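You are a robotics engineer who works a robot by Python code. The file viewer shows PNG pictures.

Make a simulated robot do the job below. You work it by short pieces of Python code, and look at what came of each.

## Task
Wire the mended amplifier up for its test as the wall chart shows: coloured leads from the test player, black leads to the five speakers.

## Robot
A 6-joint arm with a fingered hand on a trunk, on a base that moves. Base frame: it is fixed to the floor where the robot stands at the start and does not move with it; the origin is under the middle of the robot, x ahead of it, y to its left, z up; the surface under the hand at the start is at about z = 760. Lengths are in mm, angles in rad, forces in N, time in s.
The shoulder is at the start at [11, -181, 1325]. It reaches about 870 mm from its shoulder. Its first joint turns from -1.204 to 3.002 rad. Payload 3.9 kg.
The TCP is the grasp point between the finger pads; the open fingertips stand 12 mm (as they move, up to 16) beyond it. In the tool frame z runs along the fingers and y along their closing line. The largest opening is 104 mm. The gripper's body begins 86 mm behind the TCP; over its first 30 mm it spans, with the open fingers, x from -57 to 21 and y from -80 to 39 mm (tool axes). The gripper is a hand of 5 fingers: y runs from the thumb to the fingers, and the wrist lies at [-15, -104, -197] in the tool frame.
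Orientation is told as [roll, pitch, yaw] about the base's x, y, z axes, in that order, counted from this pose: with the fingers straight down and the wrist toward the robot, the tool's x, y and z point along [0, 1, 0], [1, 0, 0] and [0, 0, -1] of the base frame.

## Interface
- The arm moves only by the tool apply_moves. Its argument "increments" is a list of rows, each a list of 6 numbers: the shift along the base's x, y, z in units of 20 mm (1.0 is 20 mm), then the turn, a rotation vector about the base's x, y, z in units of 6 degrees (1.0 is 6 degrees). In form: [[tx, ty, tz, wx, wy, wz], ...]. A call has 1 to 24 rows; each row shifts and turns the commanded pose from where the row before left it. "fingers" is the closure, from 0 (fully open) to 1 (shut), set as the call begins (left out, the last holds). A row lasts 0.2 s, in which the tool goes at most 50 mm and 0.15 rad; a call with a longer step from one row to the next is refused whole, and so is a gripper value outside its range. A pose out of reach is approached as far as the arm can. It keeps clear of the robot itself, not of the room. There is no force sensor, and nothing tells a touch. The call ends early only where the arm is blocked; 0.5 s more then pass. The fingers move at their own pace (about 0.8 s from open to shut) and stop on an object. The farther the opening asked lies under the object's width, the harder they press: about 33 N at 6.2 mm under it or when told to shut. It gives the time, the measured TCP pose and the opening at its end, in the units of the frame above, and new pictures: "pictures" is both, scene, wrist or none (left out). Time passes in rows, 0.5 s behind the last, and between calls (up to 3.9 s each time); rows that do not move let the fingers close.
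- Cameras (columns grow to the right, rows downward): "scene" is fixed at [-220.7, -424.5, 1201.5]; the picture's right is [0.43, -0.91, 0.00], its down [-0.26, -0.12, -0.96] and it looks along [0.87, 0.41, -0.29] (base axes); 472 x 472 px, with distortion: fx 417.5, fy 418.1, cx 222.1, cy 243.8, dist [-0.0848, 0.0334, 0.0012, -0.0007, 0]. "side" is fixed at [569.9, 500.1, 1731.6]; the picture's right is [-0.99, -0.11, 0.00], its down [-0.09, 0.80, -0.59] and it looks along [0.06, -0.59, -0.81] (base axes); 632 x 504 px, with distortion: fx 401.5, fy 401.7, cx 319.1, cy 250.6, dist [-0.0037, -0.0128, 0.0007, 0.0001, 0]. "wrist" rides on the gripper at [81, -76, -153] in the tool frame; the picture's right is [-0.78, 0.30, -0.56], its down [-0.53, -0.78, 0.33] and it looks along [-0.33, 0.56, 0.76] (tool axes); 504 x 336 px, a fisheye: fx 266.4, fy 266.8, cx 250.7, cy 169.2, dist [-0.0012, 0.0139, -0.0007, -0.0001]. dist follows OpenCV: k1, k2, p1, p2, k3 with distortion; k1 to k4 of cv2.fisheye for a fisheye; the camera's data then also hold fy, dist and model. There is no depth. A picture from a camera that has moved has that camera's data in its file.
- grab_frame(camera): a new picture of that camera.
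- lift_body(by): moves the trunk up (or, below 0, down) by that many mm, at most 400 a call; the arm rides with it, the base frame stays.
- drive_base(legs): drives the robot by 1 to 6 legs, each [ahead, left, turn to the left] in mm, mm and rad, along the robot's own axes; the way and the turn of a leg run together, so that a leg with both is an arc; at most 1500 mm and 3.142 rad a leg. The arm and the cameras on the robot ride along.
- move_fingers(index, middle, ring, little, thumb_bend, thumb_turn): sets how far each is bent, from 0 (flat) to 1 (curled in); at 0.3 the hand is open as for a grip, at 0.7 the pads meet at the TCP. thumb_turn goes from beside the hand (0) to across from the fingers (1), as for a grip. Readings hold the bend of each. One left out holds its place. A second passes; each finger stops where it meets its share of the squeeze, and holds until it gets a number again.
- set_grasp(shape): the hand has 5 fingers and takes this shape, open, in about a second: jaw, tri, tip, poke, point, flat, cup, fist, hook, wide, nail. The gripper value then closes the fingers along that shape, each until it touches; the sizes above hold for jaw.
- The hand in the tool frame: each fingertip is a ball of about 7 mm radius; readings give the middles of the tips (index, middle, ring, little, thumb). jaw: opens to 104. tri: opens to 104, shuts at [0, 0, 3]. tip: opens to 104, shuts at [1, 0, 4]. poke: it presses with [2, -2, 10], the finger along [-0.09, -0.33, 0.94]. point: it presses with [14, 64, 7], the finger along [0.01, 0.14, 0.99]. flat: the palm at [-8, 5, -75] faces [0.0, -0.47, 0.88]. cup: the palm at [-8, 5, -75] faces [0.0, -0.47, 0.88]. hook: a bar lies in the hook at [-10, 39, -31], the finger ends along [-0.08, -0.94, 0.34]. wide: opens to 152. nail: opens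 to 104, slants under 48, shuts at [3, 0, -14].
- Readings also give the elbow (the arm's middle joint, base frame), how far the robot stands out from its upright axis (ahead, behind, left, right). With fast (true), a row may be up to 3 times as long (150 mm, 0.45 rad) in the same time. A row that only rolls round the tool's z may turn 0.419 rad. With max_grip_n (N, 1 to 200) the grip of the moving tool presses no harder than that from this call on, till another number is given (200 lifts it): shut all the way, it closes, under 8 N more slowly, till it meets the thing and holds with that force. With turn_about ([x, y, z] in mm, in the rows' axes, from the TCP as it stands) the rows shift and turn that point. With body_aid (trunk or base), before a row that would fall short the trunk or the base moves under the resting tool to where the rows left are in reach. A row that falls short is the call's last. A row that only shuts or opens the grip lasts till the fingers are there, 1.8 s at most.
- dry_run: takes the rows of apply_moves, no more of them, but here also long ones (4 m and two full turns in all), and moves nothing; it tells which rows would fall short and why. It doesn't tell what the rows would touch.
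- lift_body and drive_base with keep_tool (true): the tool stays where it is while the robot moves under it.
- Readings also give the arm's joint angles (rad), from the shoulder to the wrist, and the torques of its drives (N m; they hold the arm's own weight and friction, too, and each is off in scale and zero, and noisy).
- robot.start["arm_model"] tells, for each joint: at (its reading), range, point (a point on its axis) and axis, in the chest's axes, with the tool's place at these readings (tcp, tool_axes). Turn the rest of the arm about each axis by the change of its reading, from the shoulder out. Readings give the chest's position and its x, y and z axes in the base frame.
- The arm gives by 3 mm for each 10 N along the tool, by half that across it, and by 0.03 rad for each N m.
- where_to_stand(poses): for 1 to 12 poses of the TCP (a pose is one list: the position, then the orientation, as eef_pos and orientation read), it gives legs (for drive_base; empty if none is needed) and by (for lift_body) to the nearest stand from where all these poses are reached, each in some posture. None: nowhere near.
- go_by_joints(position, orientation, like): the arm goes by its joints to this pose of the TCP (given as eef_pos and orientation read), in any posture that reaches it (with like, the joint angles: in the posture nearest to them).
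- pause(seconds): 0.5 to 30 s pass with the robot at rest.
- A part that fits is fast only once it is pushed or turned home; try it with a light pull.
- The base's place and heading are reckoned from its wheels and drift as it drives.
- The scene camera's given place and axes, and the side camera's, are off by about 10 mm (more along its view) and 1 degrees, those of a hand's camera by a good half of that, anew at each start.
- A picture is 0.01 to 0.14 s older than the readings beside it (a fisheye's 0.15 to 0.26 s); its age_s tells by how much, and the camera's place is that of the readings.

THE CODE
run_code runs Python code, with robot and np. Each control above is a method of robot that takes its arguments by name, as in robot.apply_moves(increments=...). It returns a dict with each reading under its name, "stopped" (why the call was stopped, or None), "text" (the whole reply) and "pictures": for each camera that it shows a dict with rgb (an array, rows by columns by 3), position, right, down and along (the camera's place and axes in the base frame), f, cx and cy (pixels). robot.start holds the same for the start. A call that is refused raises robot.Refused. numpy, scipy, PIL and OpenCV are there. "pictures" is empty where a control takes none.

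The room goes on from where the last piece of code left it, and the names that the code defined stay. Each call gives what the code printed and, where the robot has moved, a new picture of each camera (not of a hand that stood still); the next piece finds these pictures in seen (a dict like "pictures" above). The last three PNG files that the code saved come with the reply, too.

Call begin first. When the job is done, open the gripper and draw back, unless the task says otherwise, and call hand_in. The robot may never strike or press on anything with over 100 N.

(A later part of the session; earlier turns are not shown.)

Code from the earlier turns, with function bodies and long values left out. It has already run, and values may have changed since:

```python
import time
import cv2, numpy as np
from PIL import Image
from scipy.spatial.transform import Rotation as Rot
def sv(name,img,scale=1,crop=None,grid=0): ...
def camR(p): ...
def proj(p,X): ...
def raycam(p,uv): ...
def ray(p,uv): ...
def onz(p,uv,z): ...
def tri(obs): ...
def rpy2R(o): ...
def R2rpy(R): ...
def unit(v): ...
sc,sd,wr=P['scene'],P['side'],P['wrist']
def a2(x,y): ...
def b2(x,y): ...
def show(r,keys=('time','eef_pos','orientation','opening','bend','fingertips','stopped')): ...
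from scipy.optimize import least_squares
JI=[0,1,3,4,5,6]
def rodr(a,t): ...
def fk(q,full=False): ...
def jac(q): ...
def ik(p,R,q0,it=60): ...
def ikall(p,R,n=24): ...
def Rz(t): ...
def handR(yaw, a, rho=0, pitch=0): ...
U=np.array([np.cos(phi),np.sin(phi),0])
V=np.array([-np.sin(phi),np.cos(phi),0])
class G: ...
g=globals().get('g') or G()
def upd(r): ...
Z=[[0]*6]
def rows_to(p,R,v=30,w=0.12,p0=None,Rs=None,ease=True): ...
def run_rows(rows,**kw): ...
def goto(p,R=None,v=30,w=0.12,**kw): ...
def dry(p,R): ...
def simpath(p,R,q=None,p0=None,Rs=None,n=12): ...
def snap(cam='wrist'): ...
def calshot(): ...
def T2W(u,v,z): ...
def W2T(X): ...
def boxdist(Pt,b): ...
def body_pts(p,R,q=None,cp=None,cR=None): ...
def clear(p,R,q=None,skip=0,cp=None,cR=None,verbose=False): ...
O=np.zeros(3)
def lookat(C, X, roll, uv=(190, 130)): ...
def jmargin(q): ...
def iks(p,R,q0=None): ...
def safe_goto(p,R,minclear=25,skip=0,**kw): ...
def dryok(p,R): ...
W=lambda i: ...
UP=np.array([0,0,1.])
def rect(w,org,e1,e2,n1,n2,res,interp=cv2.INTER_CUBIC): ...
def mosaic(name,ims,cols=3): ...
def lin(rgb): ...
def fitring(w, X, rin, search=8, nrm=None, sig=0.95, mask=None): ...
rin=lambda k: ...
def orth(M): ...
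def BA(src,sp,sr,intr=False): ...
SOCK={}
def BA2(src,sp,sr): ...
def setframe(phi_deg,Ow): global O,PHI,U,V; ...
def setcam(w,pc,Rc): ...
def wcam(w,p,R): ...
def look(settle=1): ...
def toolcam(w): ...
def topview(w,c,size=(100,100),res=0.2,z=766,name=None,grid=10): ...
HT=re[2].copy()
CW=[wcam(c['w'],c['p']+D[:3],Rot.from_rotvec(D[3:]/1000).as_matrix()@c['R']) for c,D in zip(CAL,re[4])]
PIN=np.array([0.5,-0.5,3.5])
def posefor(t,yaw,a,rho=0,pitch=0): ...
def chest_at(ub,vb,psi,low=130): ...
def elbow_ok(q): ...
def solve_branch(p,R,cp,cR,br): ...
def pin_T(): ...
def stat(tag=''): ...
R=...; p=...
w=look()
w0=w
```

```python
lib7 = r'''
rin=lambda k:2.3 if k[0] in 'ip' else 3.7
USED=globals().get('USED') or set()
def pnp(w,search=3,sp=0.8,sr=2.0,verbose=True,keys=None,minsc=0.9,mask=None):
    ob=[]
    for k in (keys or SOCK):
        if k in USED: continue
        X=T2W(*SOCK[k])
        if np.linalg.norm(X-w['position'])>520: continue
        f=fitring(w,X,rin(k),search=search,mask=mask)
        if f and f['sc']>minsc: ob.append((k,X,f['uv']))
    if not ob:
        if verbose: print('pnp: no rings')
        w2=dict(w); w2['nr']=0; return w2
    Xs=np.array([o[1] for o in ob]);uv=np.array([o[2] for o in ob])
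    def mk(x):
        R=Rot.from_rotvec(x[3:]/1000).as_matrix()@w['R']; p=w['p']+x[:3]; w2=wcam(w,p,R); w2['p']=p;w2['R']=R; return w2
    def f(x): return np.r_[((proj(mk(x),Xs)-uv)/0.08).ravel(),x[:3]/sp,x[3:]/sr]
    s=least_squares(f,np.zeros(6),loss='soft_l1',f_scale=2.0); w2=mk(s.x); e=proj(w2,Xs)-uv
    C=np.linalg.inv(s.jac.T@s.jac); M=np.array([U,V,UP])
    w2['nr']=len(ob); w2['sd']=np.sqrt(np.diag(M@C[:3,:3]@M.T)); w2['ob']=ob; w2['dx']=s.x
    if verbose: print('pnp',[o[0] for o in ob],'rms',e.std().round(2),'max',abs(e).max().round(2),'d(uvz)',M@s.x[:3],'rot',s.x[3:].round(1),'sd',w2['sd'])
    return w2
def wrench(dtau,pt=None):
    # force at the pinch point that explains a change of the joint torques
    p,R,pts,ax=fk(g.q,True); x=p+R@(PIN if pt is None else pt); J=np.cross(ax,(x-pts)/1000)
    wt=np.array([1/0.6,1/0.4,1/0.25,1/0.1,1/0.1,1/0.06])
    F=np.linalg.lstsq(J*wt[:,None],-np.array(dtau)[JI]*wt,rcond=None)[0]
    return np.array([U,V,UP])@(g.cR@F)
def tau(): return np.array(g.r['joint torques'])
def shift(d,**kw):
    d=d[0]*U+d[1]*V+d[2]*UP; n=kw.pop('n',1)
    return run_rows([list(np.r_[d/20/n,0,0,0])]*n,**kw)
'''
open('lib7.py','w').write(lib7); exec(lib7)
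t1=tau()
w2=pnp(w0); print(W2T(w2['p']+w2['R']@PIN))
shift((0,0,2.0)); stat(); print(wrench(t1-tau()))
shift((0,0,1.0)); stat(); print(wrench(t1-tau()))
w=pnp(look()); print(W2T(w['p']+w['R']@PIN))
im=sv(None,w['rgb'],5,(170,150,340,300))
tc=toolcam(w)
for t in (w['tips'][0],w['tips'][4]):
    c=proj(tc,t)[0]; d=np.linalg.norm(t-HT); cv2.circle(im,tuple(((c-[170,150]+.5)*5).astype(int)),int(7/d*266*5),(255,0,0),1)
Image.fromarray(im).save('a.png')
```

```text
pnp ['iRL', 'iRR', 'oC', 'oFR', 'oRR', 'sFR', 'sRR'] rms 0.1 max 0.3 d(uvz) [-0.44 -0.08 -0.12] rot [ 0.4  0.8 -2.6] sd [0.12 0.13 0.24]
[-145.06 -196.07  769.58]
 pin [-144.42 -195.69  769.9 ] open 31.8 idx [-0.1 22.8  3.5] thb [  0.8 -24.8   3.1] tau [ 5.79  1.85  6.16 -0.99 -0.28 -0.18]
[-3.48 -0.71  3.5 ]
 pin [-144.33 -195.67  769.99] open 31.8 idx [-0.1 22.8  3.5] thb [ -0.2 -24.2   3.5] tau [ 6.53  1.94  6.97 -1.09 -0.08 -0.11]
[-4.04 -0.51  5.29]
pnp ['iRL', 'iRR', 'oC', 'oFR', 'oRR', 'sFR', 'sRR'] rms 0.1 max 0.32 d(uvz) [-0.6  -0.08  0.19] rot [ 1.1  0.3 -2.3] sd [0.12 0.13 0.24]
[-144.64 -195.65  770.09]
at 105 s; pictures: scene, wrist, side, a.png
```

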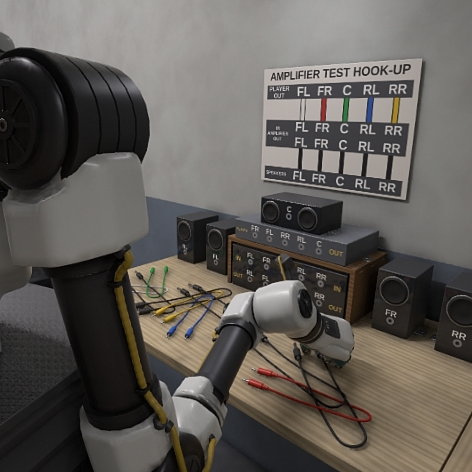

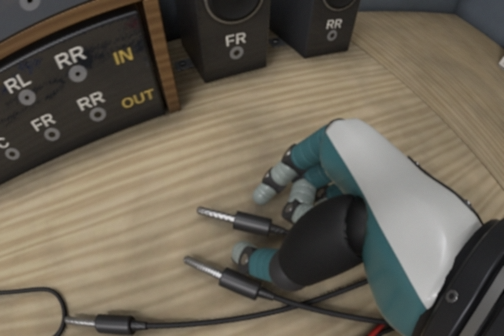

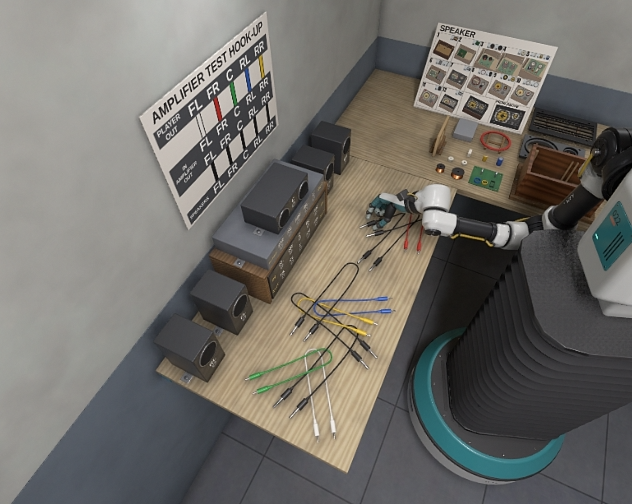

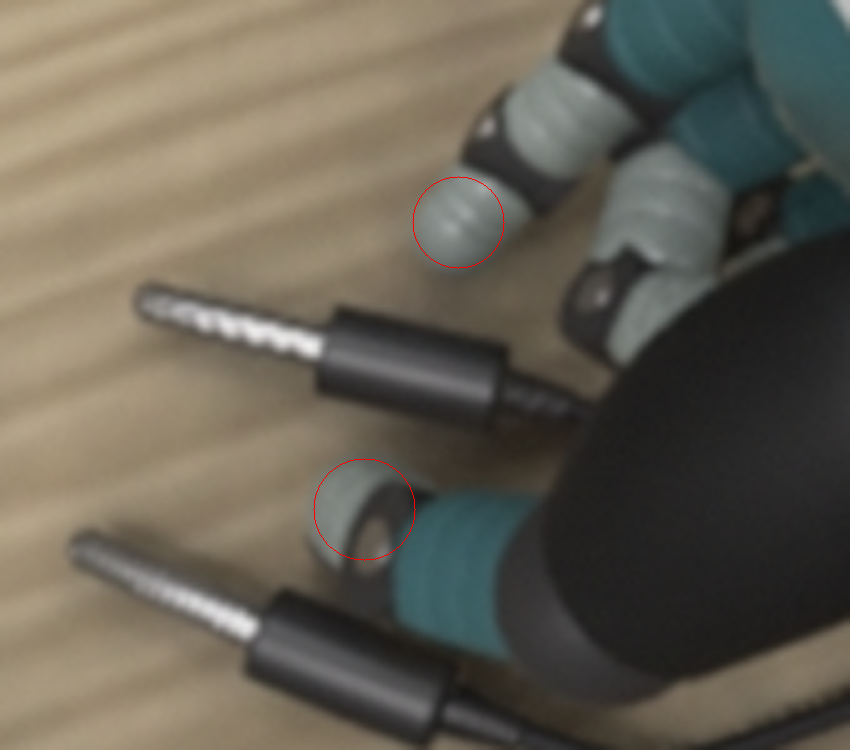

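```python
lib8 = r'''
def seg_axis(o,v,F,d):
    # rays o+t v against the line F+s d: s at closest approach, miss distance, cos
    w0=o-F; b=v@d; dd=v@w0; e=w0@d; den=1-b*b+1e-9
    s=(e-b*dd)/den; n=np.cross(v,d); n/=np.linalg.norm(n,axis=1)[:,None]; return s,n@w0,b
def cyl_alpha(s,m,b,r,s0,s1,soft=0.25):
    h=np.sqrt(np.maximum(r*r-m*m,0))*np.abs(b)/np.sqrt(1-b*b)
    return np.clip((r-np.abs(m))/soft+.5,0,1)*np.clip((s+h-s0)/soft+.5,0,1)*np.clip((s1-(s-h))/soft+.5,0,1)
def ball_alpha(o,v,c,r,soft=0.25):
    x=c-o; dist=np.sqrt(np.maximum(x@x-(v@x)**2,0)); return np.clip((r-dist)/soft+.5,0,1)
class PF:
    def __init__(s,w,F,d,geo,pad=7,srange=None,excl=None,S=3,sig=1.0):
        s.w=w;s.S=S;s.sig=sig; H,Wd=w['rgb'].shape[:2]
        sr=srange or (-geo['Lb']-1,geo['Lp']+5)
        ext=proj(w,[F+d*sr[0],F+d*sr[1]]); k=(geo['rb']+pad)/np.linalg.norm(F-w['position'])*w['f']+3
        x0,y0=np.maximum(np.floor(ext.min(0)-k).astype(int),0); x1,y1=np.minimum(np.ceil(ext.max(0)+k).astype(int),[Wd,H]); s.box=(x0,y0,x1,y1)
        xs=(np.arange((x1-x0)*S)+.5)/S-.5+x0; ys=(np.arange((y1-y0)*S)+.5)/S-.5+y0
        uv=np.stack(np.meshgrid(xs,ys),-1); s.sh=uv.shape[:2]; s.v=ray(w,uv.reshape(-1,2)); s.o=w['position']
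        s.I=w['rgb'][y0:y1,x0:x1].astype(np.float32); s.pad=pad; s.sr=sr; s.excl=excl or []
        s.setmask(F,d,geo)
    def ds(s,a): return a.reshape(s.sh)[s.S//2::s.S,s.S//2::s.S]
    def bl(s,a): return s.ds(cv2.GaussianBlur(a.reshape(s.sh).astype(np.float32),(0,0),s.sig*s.S))
    def setmask(s,F,d,geo,pad=None):
        pad=pad or s.pad; a,m,b=seg_axis(s.o,s.v,F,d); a=s.ds(a);m=s.ds(m)
        r=np.where(a<3,geo['rb'],geo['rp']); M=(np.abs(m)<r+pad)&(a>s.sr[0])&(a<s.sr[1])
        for c,rr in s.excl: M&=s.ds(ball_alpha(s.o,s.v,np.array(c,float),rr))<0.5
        s.M=M; s.a=a[M]/20; s.m=m[M]/10
    def parts(s,F,d,geo):
        a,m,b=seg_axis(s.o,s.v,F,d)
        B=cyl_alpha(a,m,b,geo['rb'],-geo['Lb'],0); Rl=cyl_alpha(a,m,b,geo['rr'],-geo['Lb']-10,-geo['Lb'])
        Pn=np.maximum(cyl_alpha(a,m,b,geo['rp'],0,geo['Lp']-geo['rp']),ball_alpha(s.o,s.v,F+d*(geo['Lp']-geo['rp']),geo['rp']))
        if (F-s.o)@d>0: Pn=Pn*(1-B)
        else: B=B*(1-Pn)
        B=np.maximum(B,Rl*(1-Pn)); return B,Pn,a,m
    def res(s,F,d,geo,img=False):
        B,Pn,a,m=s.parts(F,d,geo); M=s.M
        mb=np.clip(m/geo['rb'],-1,1); mp=np.clip(m/geo['rp'],-1,1); ap=np.clip(a/geo['Lp'],0,1)
        bB=s.bl(B)[M];bP=s.bl(Pn)[M]; bg=1-bB-bP
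        cols=[bg,bg*s.a,bg*s.m,bg*s.m**2,bg*s.a*s.m,bg*s.a**2,bB,s.bl(B*mb)[M],bP]
        I=s.I[M]; out=[]
        # chroma channels: the metal pin is neutral whatever its highlights
        A=np.stack(cols,1); Y=np.stack([(I[:,0]-I[:,2]),(I[:,0]+I[:,2])/2-I[:,1]],1)
        A2=np.c_[A,s.bl(B*mb**2)[M]]
        co=np.linalg.lstsq(A2,Y,rcond=None)[0]; e=(Y-A2@co)/2.0
        L=I.mean(1); A3=np.c_[A2,s.bl(B*mb**3)[M],s.bl(Pn*mp)[M],s.bl(Pn*(1-mp**2)**2)[M],s.bl(Pn*ap)[M],s.bl(Pn*ap*(1-mp**2)**2)[M]]
        wl=1/(7+35*bP); co=np.linalg.lstsq(A3*wl[:,None],L*wl,rcond=None)[0]; eL=(L-A3@co)*wl
        return np.r_[e.ravel(),eL]
def outline(w,F,d,geo):
    v=unit(F-w['position']); n=unit(np.cross(v,d)); k=np.cross(d,n); L=[]
    t=np.linspace(0,2*np.pi,25)[:,None]
    for s_ in (0,-geo['Lb']): L.append(F+d*s_+geo['rb']*(np.cos(t)*n+np.sin(t)*k))
    for sg in(-1,1): L.append(np.array([F+sg*n*geo['rb'],F+sg*n*geo['rb']-d*geo['Lb']])); L.append(np.array([F+sg*n*geo['rp'],F+sg*n*geo['rp']+d*(geo['Lp']-geo['rp'])]))
    t=np.linspace(0,np.pi,13)[:,None]; L.append(F+d*(geo['Lp']-geo['rp'])+geo['rp']*(np.cos(t)*n+np.sin(t)*unit(np.cross(n,v)*np.sign(np.cross(n,v)@d))))
    return [proj(w,l) for l in L]
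def draw(w,crop,scale,lines=(),pts=(),col=(255,0,255),gamma=1.0):
    im=w['rgb'] if gamma==1 else (255*(w['rgb']/255.)**gamma).astype(np.uint8)
    crop=[max(int(c),0) for c in crop]; im=sv(None,im,scale,crop); o=np.array(crop[:2])
    for l in lines: cv2.polylines(im,[np.round((np.array(l)-o+.5)*scale*16-8).astype(np.int32)],False,col,1,cv2.LINE_AA,4)
    for q in pts: cv2.drawMarker(im,tuple(int(x) for x in np.round((np.array(q)-o+.5)*scale-.5)),(0,255,0),cv2.MARKER_CROSS,9,1)
    return im
def dirT(yaw,pitch=0):
    y=np.radians(yaw);p=np.radians(pitch); return np.cos(p)*(np.cos(y)*U+np.sin(y)*V)+np.sin(p)*UP
'''
open('lib8.py','w').write(lib8); exec(lib8)
GB=dict(Lp=30,rp=3.175,Lb=26,rb=6,rr=3)
views=[w,CW[9],CW[14]]
F0=T2W(-136.2,-185.7,766);d0=dirT(47.8)
pfs=[PF(v_,F0,d0,GB,pad=4) for v_ in views]
def un(x): return F0+x[:3],dirT(47.8+x[3],x[4]),dict(GB,Lp=30+x[5],Lb=26+x[6],rb=6+x[7],rp=3.175+x[8])
def f(x):
    x=x-10;F,d,geo=un(x); return np.concatenate([pf.res(F,d,geo) for pf in pfs])
t0=time.time(); s=least_squares(f,np.zeros(9)+10,diff_step=5e-3,loss='soft_l1',f_scale=2); x=s.x-10; print(x,time.time()-t0,f(s.x).std())
F,d,geo=un(x); print(W2T(F),geo)
ims=[]
for v_ in views:
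    c=proj(v_,F)[0]; im=draw(v_,(c[0]-55,c[1]-45,c[0]+55,c[1]+45),5,outline(v_,F,d,geo)); ims.append(cv2.copyMakeBorder(im,0,460-im.shape[0],0,560-im.shape[1],0))
    print(W2T(v_['position']))
mosaic('a.png',ims)
```

```text
[-0.55 -0.28 -0.46  1.99 -1.05 -0.19 -1.6   0.1  -0.4 ] 4.470951795578003 0.8896238421914714
[-136.62 -186.15  765.54] {'Lp': np.float64(29.812329668321482), 'rp': np.float64(2.7708581708658775), 'Lb': np.float64(24.398631253736998), 'rb': np.float64(6.0995646038674725), 'rr': 3}
[-212.91 -160.31  943.13]
[-240.5  -220.01  999.29]
[-237.59 -219.53 1000.15]
at 105 s; pictures: a.png
```

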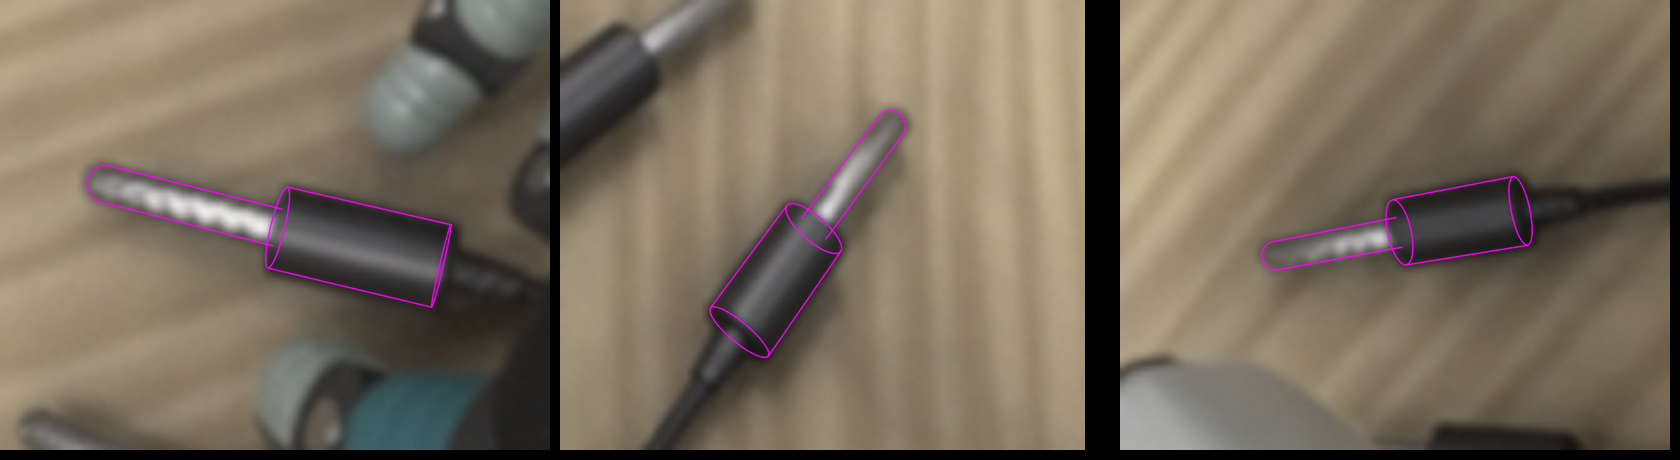

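```python
GB=dict(Lp=30,rp=3.0,Lb=25,rb=6.2,rr=3)
shift((0,0,1.0)); stat()
r=upd(robot.apply_moves(increments=Z*4,fingers=0.84,max_grip_n=15)); stat()
wa=look(0)
r=upd(robot.apply_moves(increments=Z*5,fingers=1.0,max_grip_n=15)); stat(); print(r['bend'])
wb=look(0)
mosaic('a.png',[draw(x,(180,160,320,280),5) for x in (wa,wb)],2)
```

```text
pin [-143.25 -195.71  770.19] open 31.5 idx [-0.1 21.9  4. ] thb [ -0.7 -23.9   3.5] tau [ 7.17  2.33  7.04 -1.28  0.15 -0.1 ]
 pin [-145.17 -195.98  768.69] open 18.2 idx [ 1.  12.8  2.9] thb [  0.8 -13.8   2.8] tau [ 7.47  2.41  8.07 -1.16  0.54  0.08]
 pin [-145.36 -196.05  769.09] open 11.6 idx [ 2.7 11.   2.8] thb [  0.7 -10.6   2. ] tau [ 7.39  2.38  7.95 -1.1   0.55  0.08]
[0.67, 1.0, 1.0, 1.0, 0.66, 1.0]
at 110 s; pictures: scene, wrist, side, a.png
```

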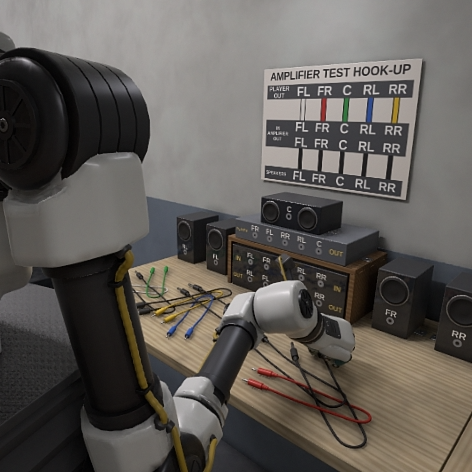

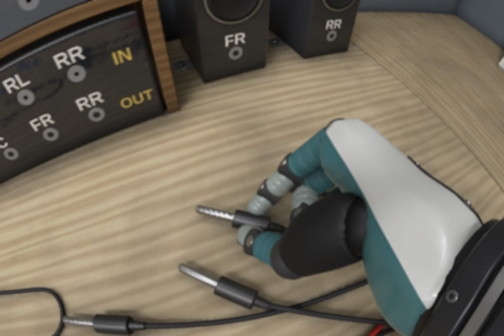

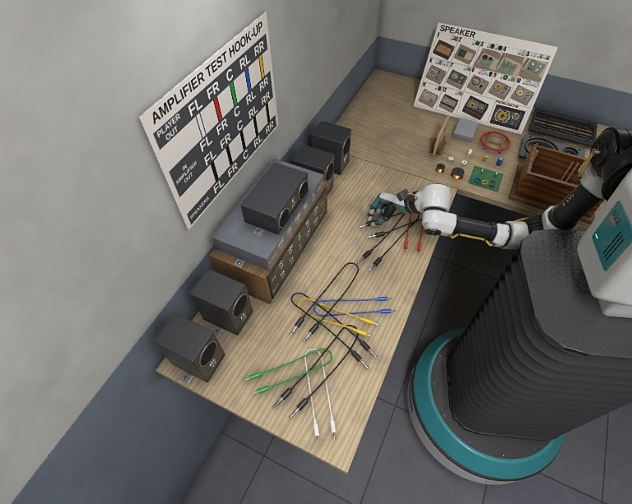

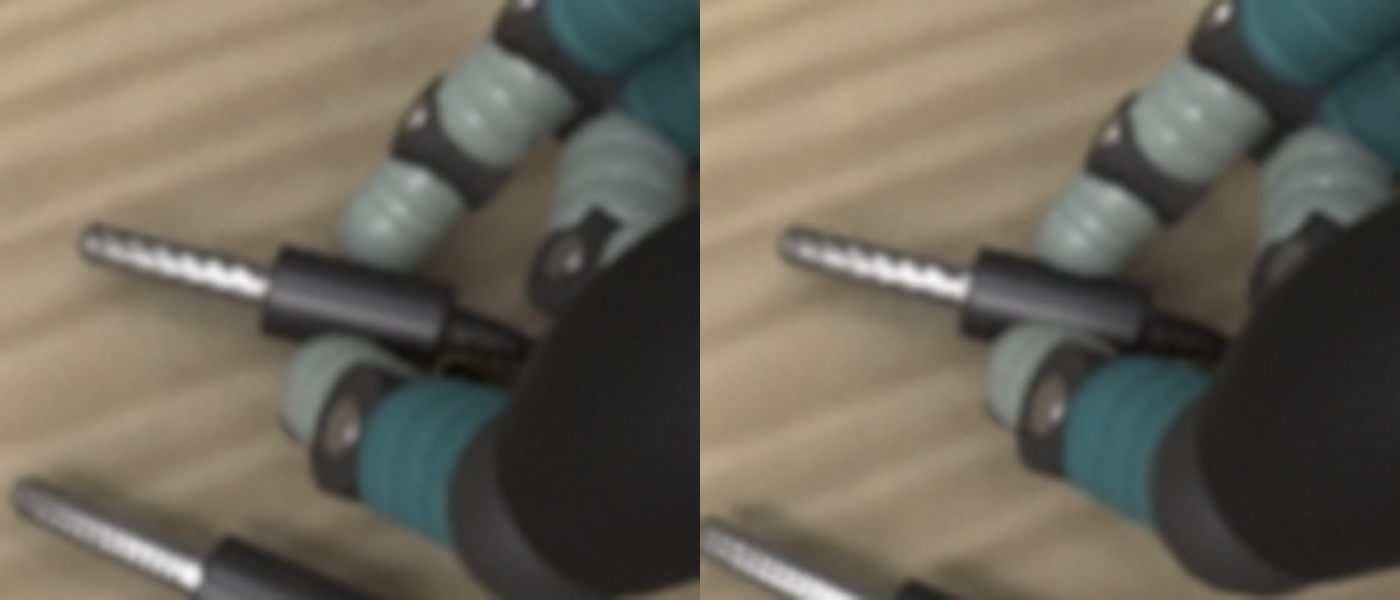

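```python
sv('a.png',seen['scene']['rgb'],8,(250,290,380,400))
mosaic('b.png',[draw(x,(150,200,400,336),3.5) for x in (w,wa,wb)],1)
```

```text
at 110 s; pictures: a.png, b.png
```

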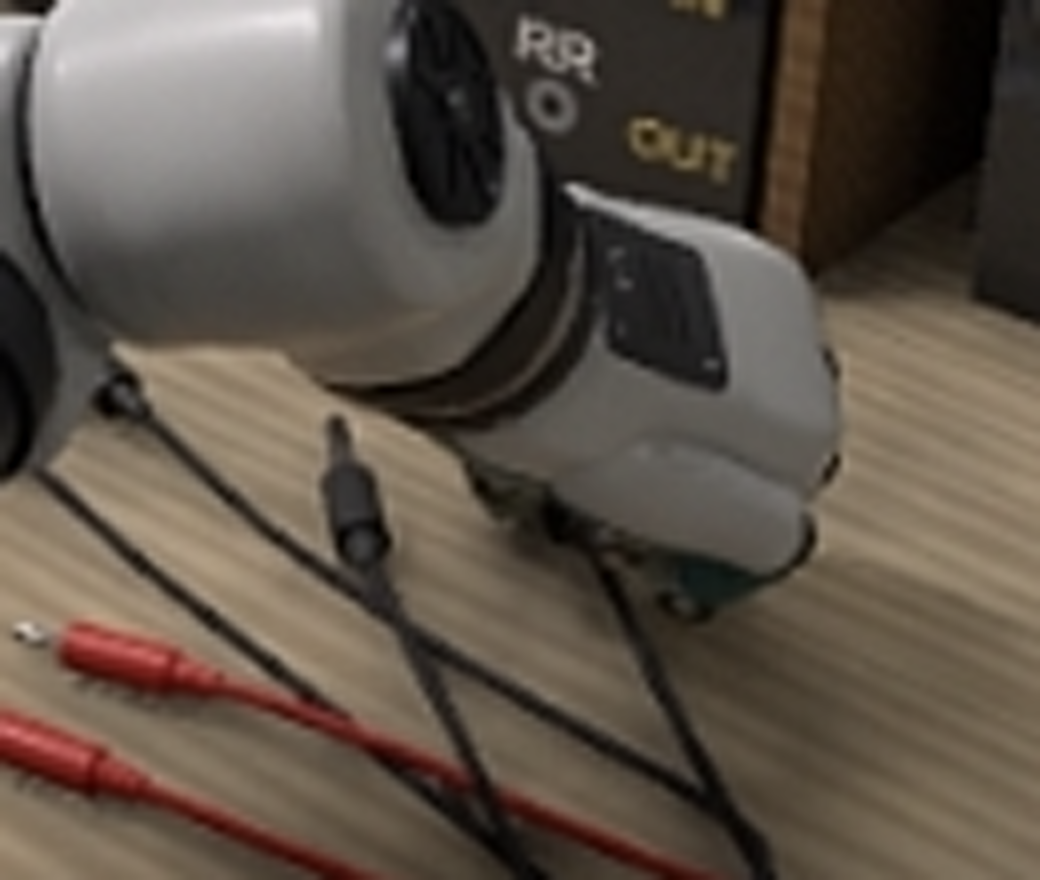

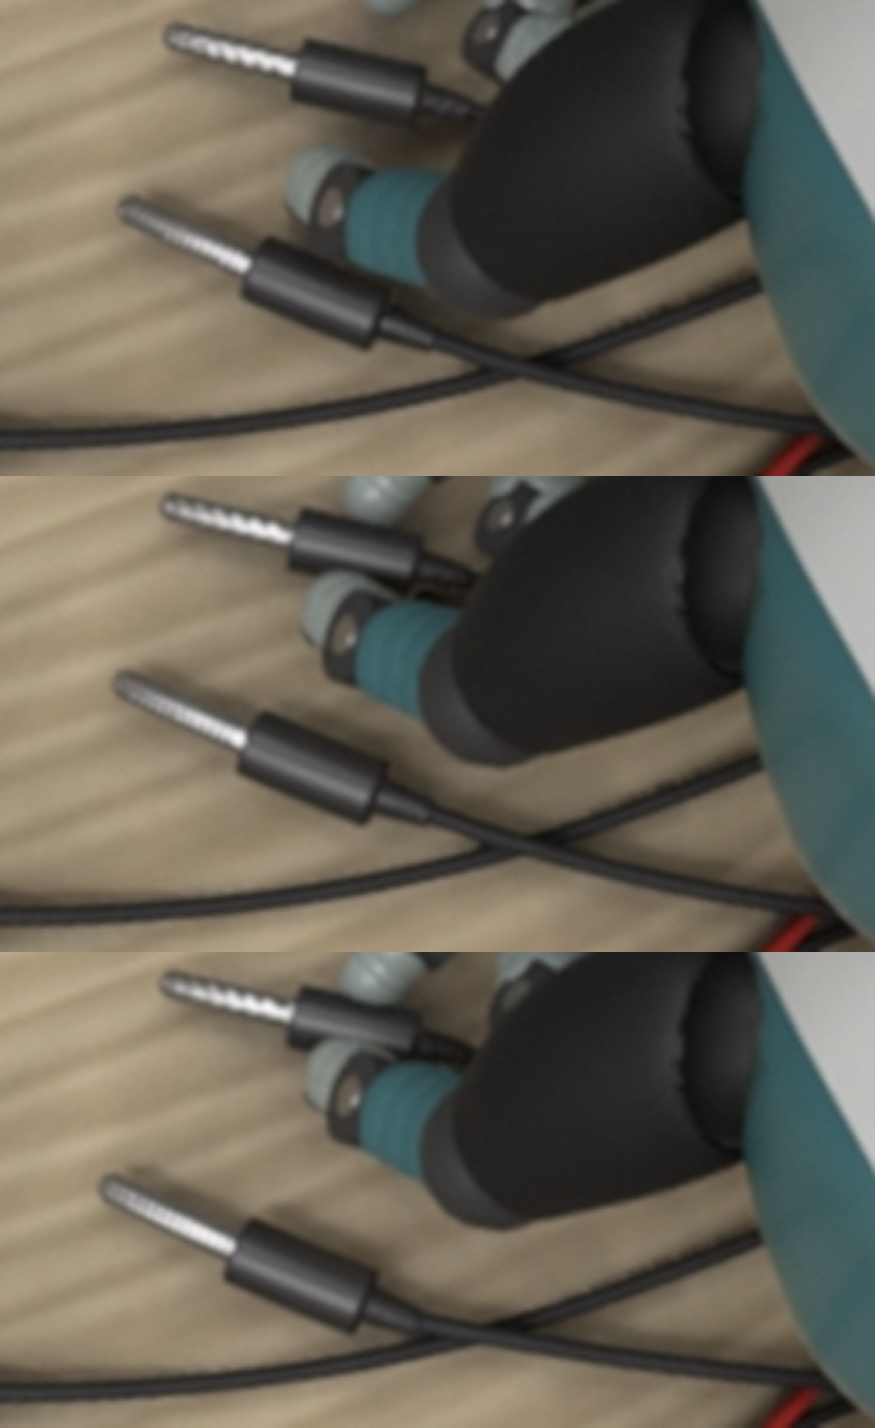

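```python
def fing_excl(tips):
    i,t=np.array(tips[0]),np.array(tips[4])
    return [(i,9.5),(i+[1,6,-7],10),(t,10.5),(t+[0,-6,-8],11.5),(t+[0,-12,-18],12),(t+[0,-15,-35],16),(t+[0,-15,-55],22),(np.array([-9.,0,-35]),11)]
def fit_inhand(w,geo,F0,d0,prior,pad=4,srange=None):
    # everything in the tool frame; prior(F,d) gives extra residuals
    tc=toolcam(w); pf=PF(tc,F0,d0,geo,pad=pad+2,excl=fing_excl(w['tips']),srange=srange)
    e1=unit(np.cross(d0,[0,1,0]));e2=np.cross(d0,e1)
    def un(x): return F0+x[:3],unit(d0+(x[3]*e1+x[4]*e2)/30)
    x=np.zeros(5)
    for it in range(2):
        def f(x):
            F,d=un(x-20); return np.r_[pf.res(F,d,geo)*0.5,prior(F,d)]
        s=least_squares(f,x+20,diff_step=3e-3,loss='soft_l1',f_scale=1.5); x=s.x-20
        F,d=un(x); pf.setmask(F,d,geo,pad)
    return F,d,s
def descr(F,d,geo): return 'tip %s F %s tilt %.1f side %.1f'%(F+d*geo['Lp'],F,np.degrees(np.arctan2(d[2],d[0])),np.degrees(np.arcsin(d[1])))
wb2=pnp(wb)
def table_prior(w,geo):
    def pr(F,d): return np.array([((w['p']+w['R']@F)[2]-O[2]-760-geo['rb'])/0.1,(w['R']@d)[2]/0.005])
    return pr
a35=np.array([np.cos(np.radians(35)),0,np.sin(np.radians(35))])
F,d,s=fit_inhand(wb2,GB,PIN+a35*12+[-1.5,0,2],a35,table_prior(wb2,GB)); print(descr(F,d,GB)); FA,dA=F,d
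ims=[draw(wb2,(180,180,300,260),6,outline(toolcam(wb2),F,d,GB))]
for dz in (8,22,40):
    shift((0,0,dz),n=3); w=look(); stat()
    ims.append(draw(w,(180,180,300,260),6,outline(toolcam(w),F,d,GB)))
mosaic('a.png',ims,2)
```

```text
pnp ['iRL', 'iRR', 'oC', 'oFR', 'oRR', 'sFR', 'sRR'] rms 0.07 max 0.21 d(uvz) [ 1.05 -0.81  0.76] rot [-1.2  0.7  0.2] sd [0.1  0.13 0.24]
tip [33.55 -1.82 31.25] F [ 9.05 -0.46 14.  ] tilt 35.2 side -2.6
 pin [-145.39 -195.95  776.79] open 11.8 idx [ 2.8 10.7  4. ] thb [  0.7 -10.2   1.7] tau [ 8.48  3.04  8.45 -1.32  0.8   0.11]
 pin [-145.49 -195.99  798.79] open 11.8 idx [ 2.8 10.7  4. ] thb [  2.8 -10.9   1.7] tau [ 8.54  3.07  8.42 -1.29  0.77  0.12]
 pin [-144.6  -196.09  838.29] open 11.6 idx [ 2.8 10.7  4. ] thb [  2.6 -10.9   2.1] tau [ 8.76  2.8   8.11 -1.23  0.79  0.11]
at 114 s; pictures: scene, wrist, side, a.png
```

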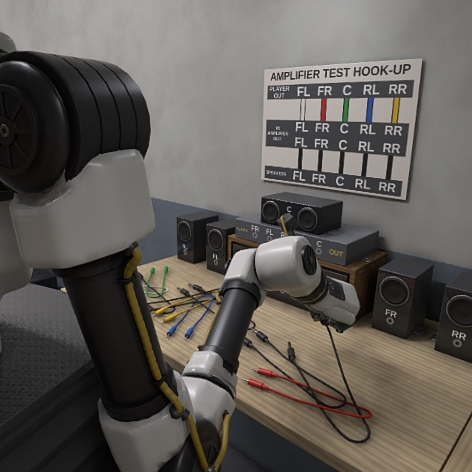

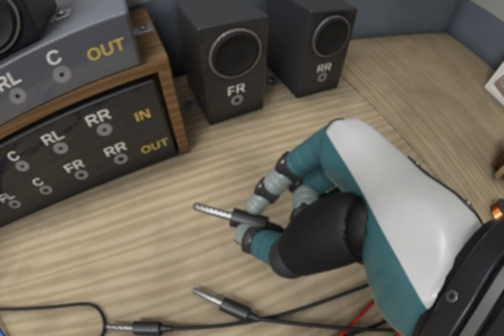

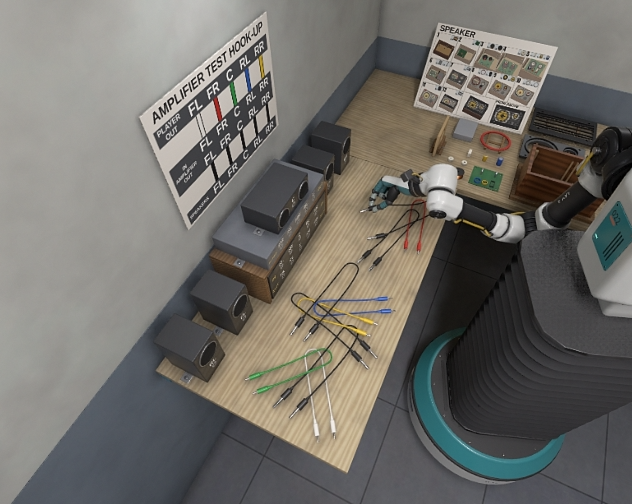

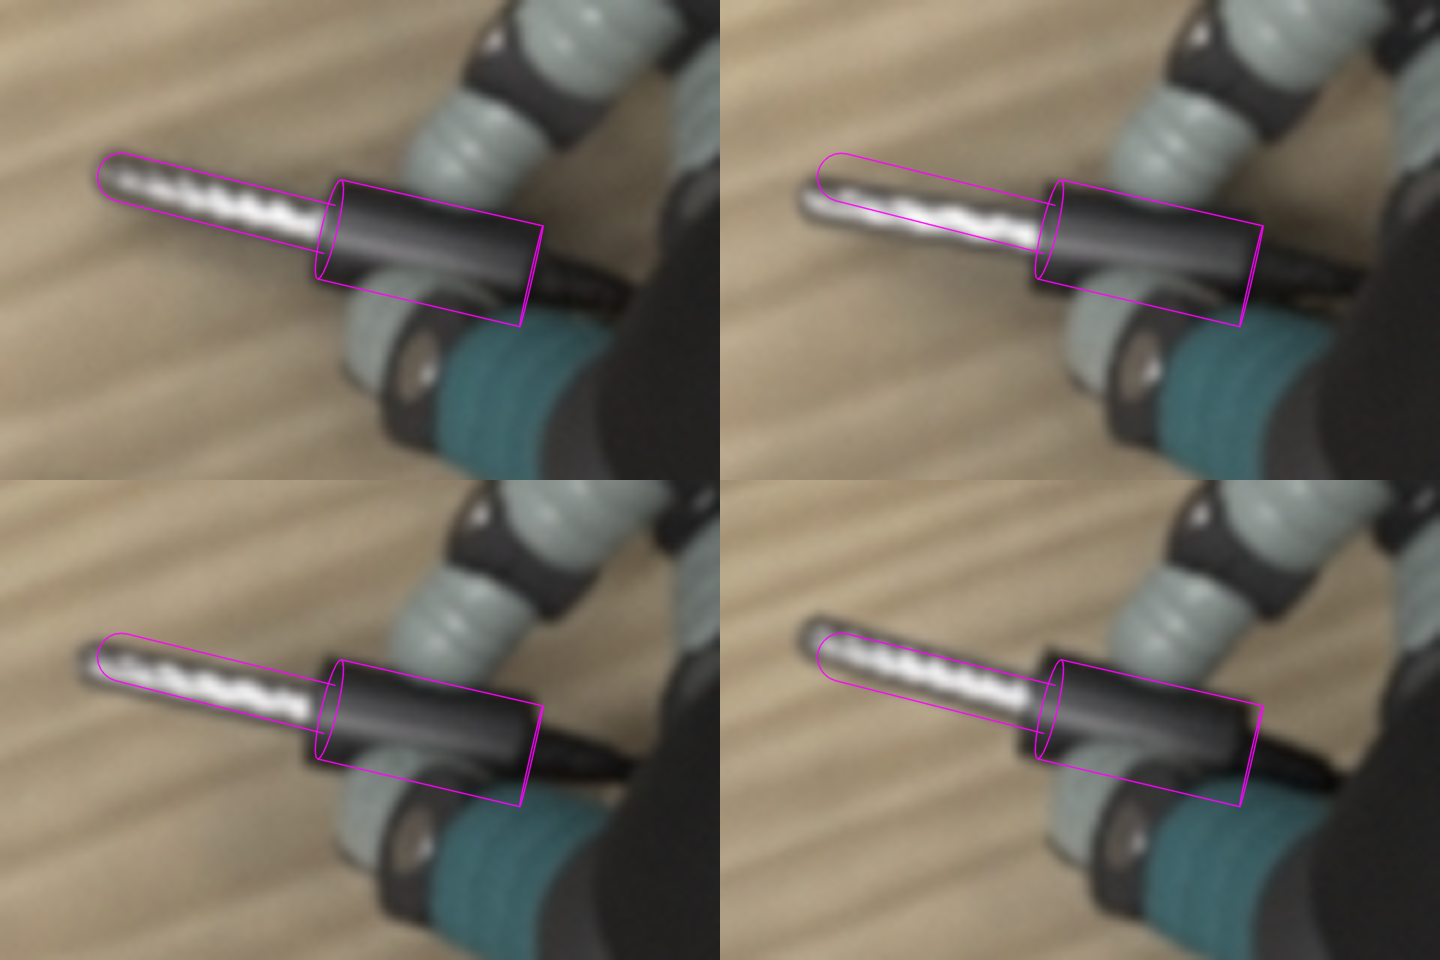

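```python
def adj(cam,x):
    Rc=Rot.from_rotvec(x[3:6]/1000).as_matrix()@orth(camR(cam).T); return setcam(cam,cam['position']+x[:3],Rc)
def pnp_fixed(cam,X,uv,s=0.3):
    f=lambda x:np.r_[((proj(adj(cam,x),X)-uv)/s).ravel(),x[:3]/15,x[3:]/20]
    r=least_squares(f,np.zeros(6),loss='soft_l1'); c=adj(cam,r.x); print(r.x,'res',(proj(c,X)-uv).std(),abs(proj(c,X)-uv).max()); return c,r.x
Xs=[T2W(*SOCK['sC']),T2W(*SOCK['sFL']),T2W(*SOCK['sRL']),T2W(-145,-195.5,766),T2W(-181,-170.3,766),T2W(-176.5,-77,766)]
uvs=[b2(372,92),b2(172,556),b2(52,738),b2(688,175),b2(715,212),b2(665,298)]
sd1,_=pnp_fixed(sd,np.array(Xs),np.array(uvs),1.0)
Xs=[T2W(*SOCK[k]) for k in ('sC','sFL','sRL','sFR','sRR','iFL','oRR','pC')]
uvs=[a2(516,666),a2(223,851),a2(101,809),a2(920,1082),a2(1190,1172),a2(362,848),a2(636,1012),a2(634,805)]
sc1,_=pnp_fixed(sc,np.array(Xs),np.array(uvs),0.5)
def patch_shift(cam,X,nrm,src,rad,sig=0.6,S=5):
    c=proj(cam,X)[0]; R_=14; x0,y0=np.round(c).astype(int)-R_; n=2*R_+1
    if x0<0 or y0<0 or x0+n>cam['rgb'].shape[1] or y0+n>cam['rgb'].shape[0]: return None
    I=cam['rgb'][y0:y0+n,x0:x0+n].astype(np.float32).mean(2)
    xs=(np.arange(n*S)+.5)/S-.5; uv=np.stack(np.meshgrid(xs+x0,xs+y0),-1).reshape(-1,2)
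    v=ray(cam,uv); Pp=cam['position']+v*(((X-cam['position'])@nrm)/(v@nrm))[:,None]
    q=proj(src,Pp).astype(np.float32).reshape(n*S,n*S,2); T=cv2.remap(src['rgb'].astype(np.float32).mean(2),q[...,0],q[...,1],cv2.INTER_LINEAR)
    T=cv2.GaussianBlur(T,(0,0),sig*S); m=(np.linalg.norm(Pp-X,axis=1)<rad).reshape(n*S,n*S)[S//2::S,S//2::S]
    yy,xx=np.nonzero(m); from scipy.ndimage import map_coordinates as mc
    def res(d):
        t=mc(T,[(yy-d[1])*S+S//2,(xx-d[0])*S+S//2],order=1,mode='nearest'); A=np.c_[t,np.ones(len(t))]; y=I[m]; return y-A@np.linalg.lstsq(A,y,rcond=None)[0]
    b=min(((res((a,b_)).var(),a,b_) for a in np.arange(-2,2.1,.5) for b_ in np.arange(-2,2.1,.5)))
    d=least_squares(lambda x:res(x-10),np.array(b[1:])+10,diff_step=1e-2).x-10
    return c+d,1-res(d).var()/I[m].var(),d
items=[(T2W(*(SOCK[k]+[0,0,8])),U,18 if k not in('iRR','oRR','pC') else 13,22) for k in SOCK if k[0]!='s']
items+=[(T2W(*(SOCK['sC']+[0,0,6])),U,12,22),(T2W(*(SOCK['sFR']+[0,0,8])),U,17,22),(T2W(*(SOCK['sFL']+[0,0,8])),U,18,22),(T2W(*(SOCK['sRR']+[0,0,8])),U,17,22)]
items+=[(T2W(-140,-190,765.5),-UP,9,24),(T2W(-176,-78,765.5),-UP,9,22),(T2W(-178,-168,765.5),-UP,14,20),(T2W(-115,0,762),-UP,9,28),(T2W(-105,195,765),-UP,2,28),(T2W(-145,200,765),-UP,2,28),(T2W(-50,130,762),-UP,2,28)]
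for nm,cam0,cam in (('side',sd,sd1),('scene',sc,sc1)):
  for it in range(2):
    Xs=[];uvs=[]
    for X,nrm,i,rad in items:
        o=patch_shift(cam,X,nrm,CW[i],rad)
        if o and o[1]>0.75: Xs.append(X);uvs.append(o[0])
        if it and o: print(W2T(X).round(),round(o[1],2),o[2],end=' | ')
    cam,x=pnp_fixed(cam0,np.array(Xs),np.array(uvs),0.15)
  globals()[nm+'C']=cam
```

```text
[ 1.27  2.35 -8.18  8.   -7.87 -4.58] res 0.45038275568997205 0.8240850352413531
[  2.87   1.82  -5.5   -6.92  -5.56 -15.67] res 0.09371853545896736 0.20628399242002615
[ 5.03 -1.47 -2.84 11.22  1.44  2.3 ] res 0.07568632865000596 0.12142176285300366
[ -0. 104. 848.] 0.61 [ 0.59 -0.07] | [  0.  52. 848.] 0.67 [ 0.43 -0.2 ] | [  0.   0. 848.] 0.76 [ 0.21 -0.2 ] | [ -0. -52. 848.] 0.7 [ 0. -0.] | [   0. -104.  848.] 0.65 [-0.24 -0.18] | [ -0. 104. 800.] 0.65 [ 0.78 -0.4 ] | [  0.  52. 800.] 0.57 [ 0.58 -0.3 ] | [  0.   0. 800.] 0.64 [ 0.3  -0.43] | [ -0. -52. 800.] 0.79 [ 0.11 -0.12] | [   0. -104.  800.] 0.79 [-0.07 -0.03] | [ -0.  92. 922.] 0.53 [ 0.37 -0.39] | [  0.  46. 922.] 0.71 [ 0.19 -0.02] | [  0.   0. 922.] 0.77 [-0.07 -0.04] | [ -0. -46. 922.] 0.77 [-0.23 -0.02] | [  0. -92. 922.] 0.77 [-0.47 -0.02] | [ 10.   0. 982.] 0.61 [-0.23 -0.04] | [  30. -260.  800.] 0.75 [-0.53 -0.17] | [ 30. 260. 800.] 0.58 [1.65 0.09] | [  30. -396.  800.] 0.71 [-1.08 -0.03] | [-140. -190.  766.] 0.6 [-0.6  -0.44] | [-176.  -78.  766.] 0.76 [ 0.1  -0.13] | [-178. -168.  766.] 0.53 [-0.08 -1.15] | [-115.   -0.  762.] 0.79 [-0. -0.] | [-105.  195.  765.] 0.66 [ 2.31 -2.23] | [-145.  200.  765.] 0.57 [ 1.43 -1.  ] | [-50. 130. 762.] 0.52 [ 1.48 -0.6 ] | [ 1.17  0.07 -3.31 10.25 -2.73  2.25] res 0.12455772053283438 0.31071283537187355
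[  7.72   3.24  -3.93  -8.37  -2.33 -16.07] res 0.4383127615270547 1.839252897031031
[ -0. 104. 848.] 0.8 [0.1  0.15] | [  0.  52. 848.] 0.74 [0.05 0.02] | [  0.   0. 848.] 0.81 [ 0.04 -0.  ] | [ -0. -52. 848.] 0.81 [0. 0.] | [   0. -104.  848.] 0.84 [-0.08 -0.03] | [ -0. 104. 800.] 0.73 [0.19 0.14] | [  0.  52. 800.] 0.79 [0. 0.] | [  0.   0. 800.] 0.82 [0.08 0.04] | [ -0. -52. 800.] 0.83 [0. 0.] | [   0. -104.  800.] 0.8 [-0.07 -0.02] | [ -0.  92. 922.] 0.67 [0.13 0.05] | [  0.  46. 922.] 0.67 [0. 0.] | [  0.   0. 922.] 0.73 [0.11 0.01] | [ -0. -46. 922.] 0.76 [0. 0.] | [  0. -92. 922.] 0.8 [-0. -0.] | [ 10.   0. 982.] 0.75 [0.1  0.16] | [  30. -260.  800.] 0.73 [-0.41 -0.02] | [ 30. 260. 800.] 0.53 [0.13 0.23] | [-140. -190.  766.] 0.63 [-1.6  -1.93] | [-176.  -78.  766.] 0.53 [-0.5  -0.25] | [-178. -168.  766.] 0.74 [-0.49 -1.75] | [-115.   -0.  762.] 0.83 [2. 1.] | [-105.  195.  765.] 0.7 [ 0.04 -0.45] | [-145.  200.  765.] 0.77 [-0.22 -0.64] | [-50. 130. 762.] 0.51 [ 0.2  -0.64] | [  5.55   4.6   -4.69  -9.17  -3.96 -17.55] res 0.44619473066619897 1.9257609464700352
at 114 s; pictures: none, as the robot has not moved
```

```python
for nm,cam0,cam in (('side',sd,sd1),('scene',sc,sc1)):
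  cb=dict(cam0); cb['rgb']=cv2.GaussianBlur(cam0['rgb'],(0,0),0.7); cam=dict(cam); cam['rgb']=cb['rgb']
  for it in range(4):
    Xs=[];uvs=[]
    for X,nrm,i,rad in (items if nm=='side' else items[:19]):
        o=patch_shift(cam,X,nrm,CW[i],rad,sig=0.6)
        if o and o[1]>0.6: Xs.append(X);uvs.append(o[0])
        if it==3 and o: print(W2T(X).round(),round(o[1],2),o[2],end=' | ')
    cam,x=pnp_fixed(cb,np.array(Xs),np.array(uvs),0.12)
  globals()[nm+'C']=cam
def fixcam(w,name):
    c=globals()[name+'C']; return setcam(w,c['position'],camR(c).T)
ws=fixcam(snap('side'),'side'); wn=pnp(look(0))
Fw=wn['p']+wn['R']@FA; dw=wn['R']@dA
c=proj(ws,Fw)[0]; 
Image.fromarray(draw(ws,(c[0]-30,c[1]-25,c[0]+30,c[1]+25),16,outline(ws,Fw,dw,GB))).save('a.png')
```

```text
[ 4.49  6.22  1.02  9.4  -6.31 -7.28] res 0.37252894356971505 1.6485942290598814
[ 3.2   6.55  0.78  9.22 -7.37 -6.89] res 0.25860166228423165 1.067296319873691
[ 3.12  6.7   0.91  9.18 -7.41 -6.83] res 0.23985205007550317 1.0519640723665873
[ -0. 104. 848.] 0.89 [-0.03  0.11] | [  0.  52. 848.] 0.94 [-0.01 -0.06] | [  0.   0. 848.] 0.92 [-0.   -0.05] | [ -0. -52. 848.] 0.92 [0.02 0.08] | [   0. -104.  848.] 0.85 [0.   0.04] | [ -0. 104. 800.] 0.9 [ 0.05 -0.38] | [  0.  52. 800.] 0.94 [-0.09 -0.2 ] | [  0.   0. 800.] 0.92 [-0.12 -0.39] | [ -0. -52. 800.] 0.95 [-0.02 -0.11] | [   0. -104.  800.] 0.92 [ 0.01 -0.03] | [ -0.  92. 922.] 0.88 [-0.02  0.  ] | [  0.  46. 922.] 0.91 [0.02 0.11] | [  0.   0. 922.] 0.92 [ 0.08 -0.07] | [ -0. -46. 922.] 0.93 [-0.08  0.11] | [  0. -92. 922.] 0.84 [-0.11 -0.01] | [ 10.   0. 982.] 0.84 [-0.11 -0.06] | [  30. -260.  800.] 0.82 [ 0.01 -0.24] | [ 30. 260. 800.] 0.87 [-0.04  0.14] | [  30. -396.  800.] 0.85 [ 0.13 -0.01] | [-140. -190.  766.] 0.75 [-0.31  0.73] | [-176.  -78.  766.]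 0.89 [0.04 1.05] | [-178. -168.  766.] 0.71 [0.13 0.08] | [-115.   -0.  762.] 0.98 [-0.26  0.59] | [-105.  195.  765.] 0.78 [ 0.22 -0.16] | [-145.  200.  765.] 0.78 [ 0.37 -0.02] | [-50. 130. 762.] 0.73 [ 0.32 -0.01] | [ 3.13  6.61  0.87  9.23 -7.4  -6.81] res 0.24093929831098077 1.0555287131697355
[  4.59   1.54  -7.74  -8.32  -7.3  -14.7 ] res 0.04771739883648647 0.12329246765978041
[  4.61   1.44  -7.94  -8.33  -7.52 -14.57] res 0.04651914805338841 0.12438539078436861
[  4.57   1.46  -7.97  -8.35  -7.57 -14.59] res 0.046455851515886555 0.12305608655827882
[ -0. 104. 848.] 0.95 [-0.04 -0.02] | [  0.  52. 848.] 0.96 [-0.   -0.01] | [  0.   0. 848.] 0.95 [0.04 0.  ] | [ -0. -52. 848.] 0.95 [0.07 0.04] | [   0. -104.  848.] 0.97 [-0.   -0.01] | [ -0. 104. 800.] 0.94 [0.07 0.04] | [  0.  52. 800.] 0.96 [-0.04 -0.09] | [  0.   0. 800.] 0.98 [0.07 0.03] | [ -0. -52. 800.] 0.98 [ 0.07 -0.01] | [   0. -104.  800.] 0.98 [0.01 0.  ] | [ -0.  92. 922.] 0.94 [-0.02 -0.02] | [  0.  46. 922.] 0.93 [-0.09 -0.03] | [  0.   0. 922.] 0.96 [ 0.04 -0.01] | [ -0. -46. 922.] 0.96 [ 0.   -0.01] | [  0. -92. 922.] 0.97 [-0.02 -0.03] | [ 10.   0. 982.] 0.91 [-0.01  0.  ] | [  30. -260.  800.] 0.96 [-0.12  0.07] | [ 30. 260. 800.] 0.85 [-0.04  0.07] | [  4.56   1.47  -7.96  -8.36  -7.56 -14.61] res 0.04634939542664525 0.12191518280525315
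pnp ['iC', 'iRL', 'iRR', 'oFL', 'oC', 'oFR', 'oRR', 'pRL', 'pC', 'sFR', 'sRR'] rms 0.07 max 0.26 d(uvz) [ 0.04 -1.    0.66] rot [-1.4  0.5  0.6] sd [0.13 0.1  0.15]
at 114 s; pictures: a.png
```

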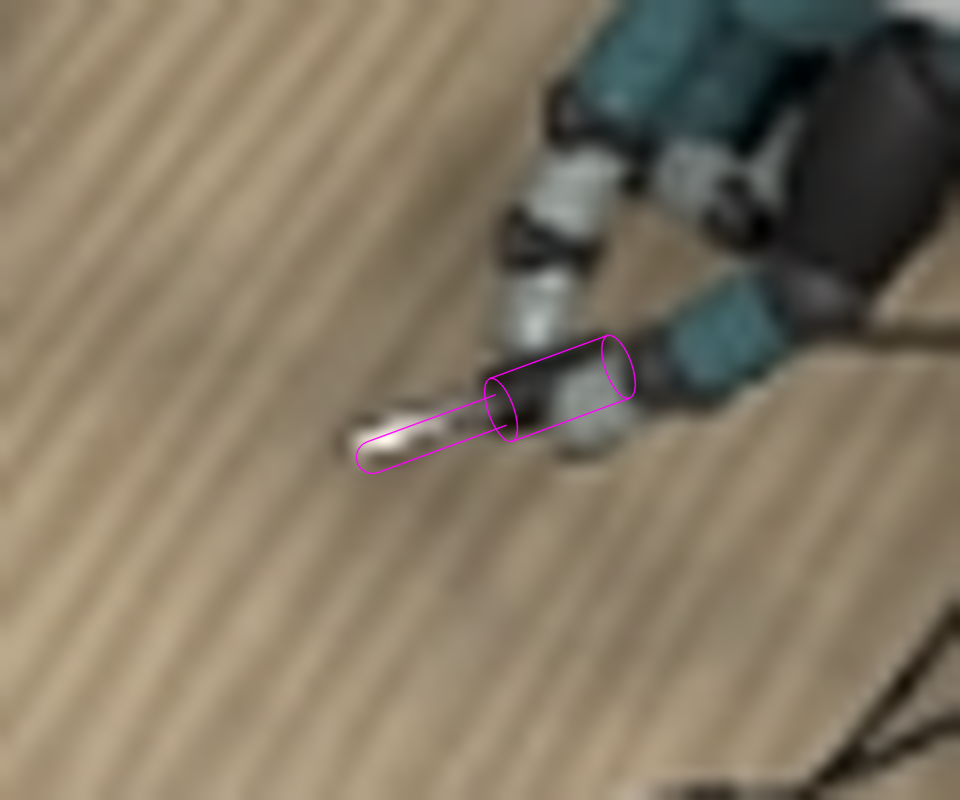

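```python
def pinch_prior(Fr,dr,sd_=0.5):
    s0=(Fr-PIN)@dr; C0=Fr-s0*dr; v=unit(C0-HT)
    def pr(F,d): return np.array([((F-s0*d)-C0)@v/sd_])
    return pr
def sideov(wn,F,d,geo,ws=None,cam='side',sc_=10):
    ws=ws or fixcam(snap(cam),cam); Fw=wn['p']+wn['R']@F; dw=wn['R']@d; c=proj(ws,Fw)[0]
    return draw(ws,(c[0]-36,c[1]-24,c[0]+36,c[1]+24),sc_,outline(ws,Fw,dw,geo))
F,d,s=fit_inhand(wn,GB,FA+[2,0,0],dA,pinch_prior(FA,dA)); print(descr(F,d,GB))
F,d,s=fit_inhand(wn,GB,F,d,pinch_prior(FA,dA)); print(descr(F,d,GB), np.sqrt(np.diag(np.linalg.inv(s.jac.T@s.jac))))
ims=[draw(wn,(180,180,300,260),6,outline(toolcam(wn),F,d,GB)),sideov(wn,F,d,GB)]
upd(robot.pause(seconds=5)); w3=look(0)
F2,d2,s=fit_inhand(w3,GB,F,d,pinch_prior(FA,dA)); print(descr(F2,d2,GB)); stat()
r=upd(robot.apply_moves(increments=Z*4,fingers=1.0,max_grip_n=25)); stat(); w4=pnp(look(0))
F3,d3,s=fit_inhand(w4,GB,F,d,pinch_prior(FA,dA)); print(descr(F3,d3,GB))
ims+=[draw(w4,(180,180,300,260),6,outline(toolcam(w4),F3,d3,GB)),sideov(w4,F3,d3,GB)]
mosaic('a.png',ims,2)
```

```text
tip [36.39 -0.63 32.48] F [ 9.67  1.81 19.05] tilt 26.7 side -4.7
tip [36.6  -0.95 31.7 ] F [10.16  1.21 17.69] tilt 27.9 side -4.1 [0.21 0.27 0.61 0.4  0.18]
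tip [36.49 -0.82 31.95] F [10.11  1.27 17.82] tilt 28.2 side -4.0
 pin [-144.6  -196.09  838.19] open 11.6 idx [ 2.8 10.7  4. ] thb [  2.6 -10.9   2.1] tau [ 8.93  2.91  8.21 -1.23  0.76  0.11]
 pin [-144.6  -196.09  838.09] open 9.2 idx [ 1.1 11.3  3. ] thb [ 5.7 -9.3  2.3] tau [ 8.91  2.94  8.2  -1.24  0.78  0.12]
pnp ['iC', 'iRL', 'iRR', 'oFL', 'oC', 'oFR', 'oRR', 'pRL', 'pC', 'sFR', 'sRR'] rms 0.07 max 0.27 d(uvz) [-0.05 -1.    0.6 ] rot [-1.3  0.6  0.8] sd [0.12 0.1  0.15]
tip [ 54.47 -35.41 -46.92] F [ 35.66 -21.53 -28.11] tilt -45.0 side -27.6
at 121 s; pictures: scene, wrist, side, a.png
```

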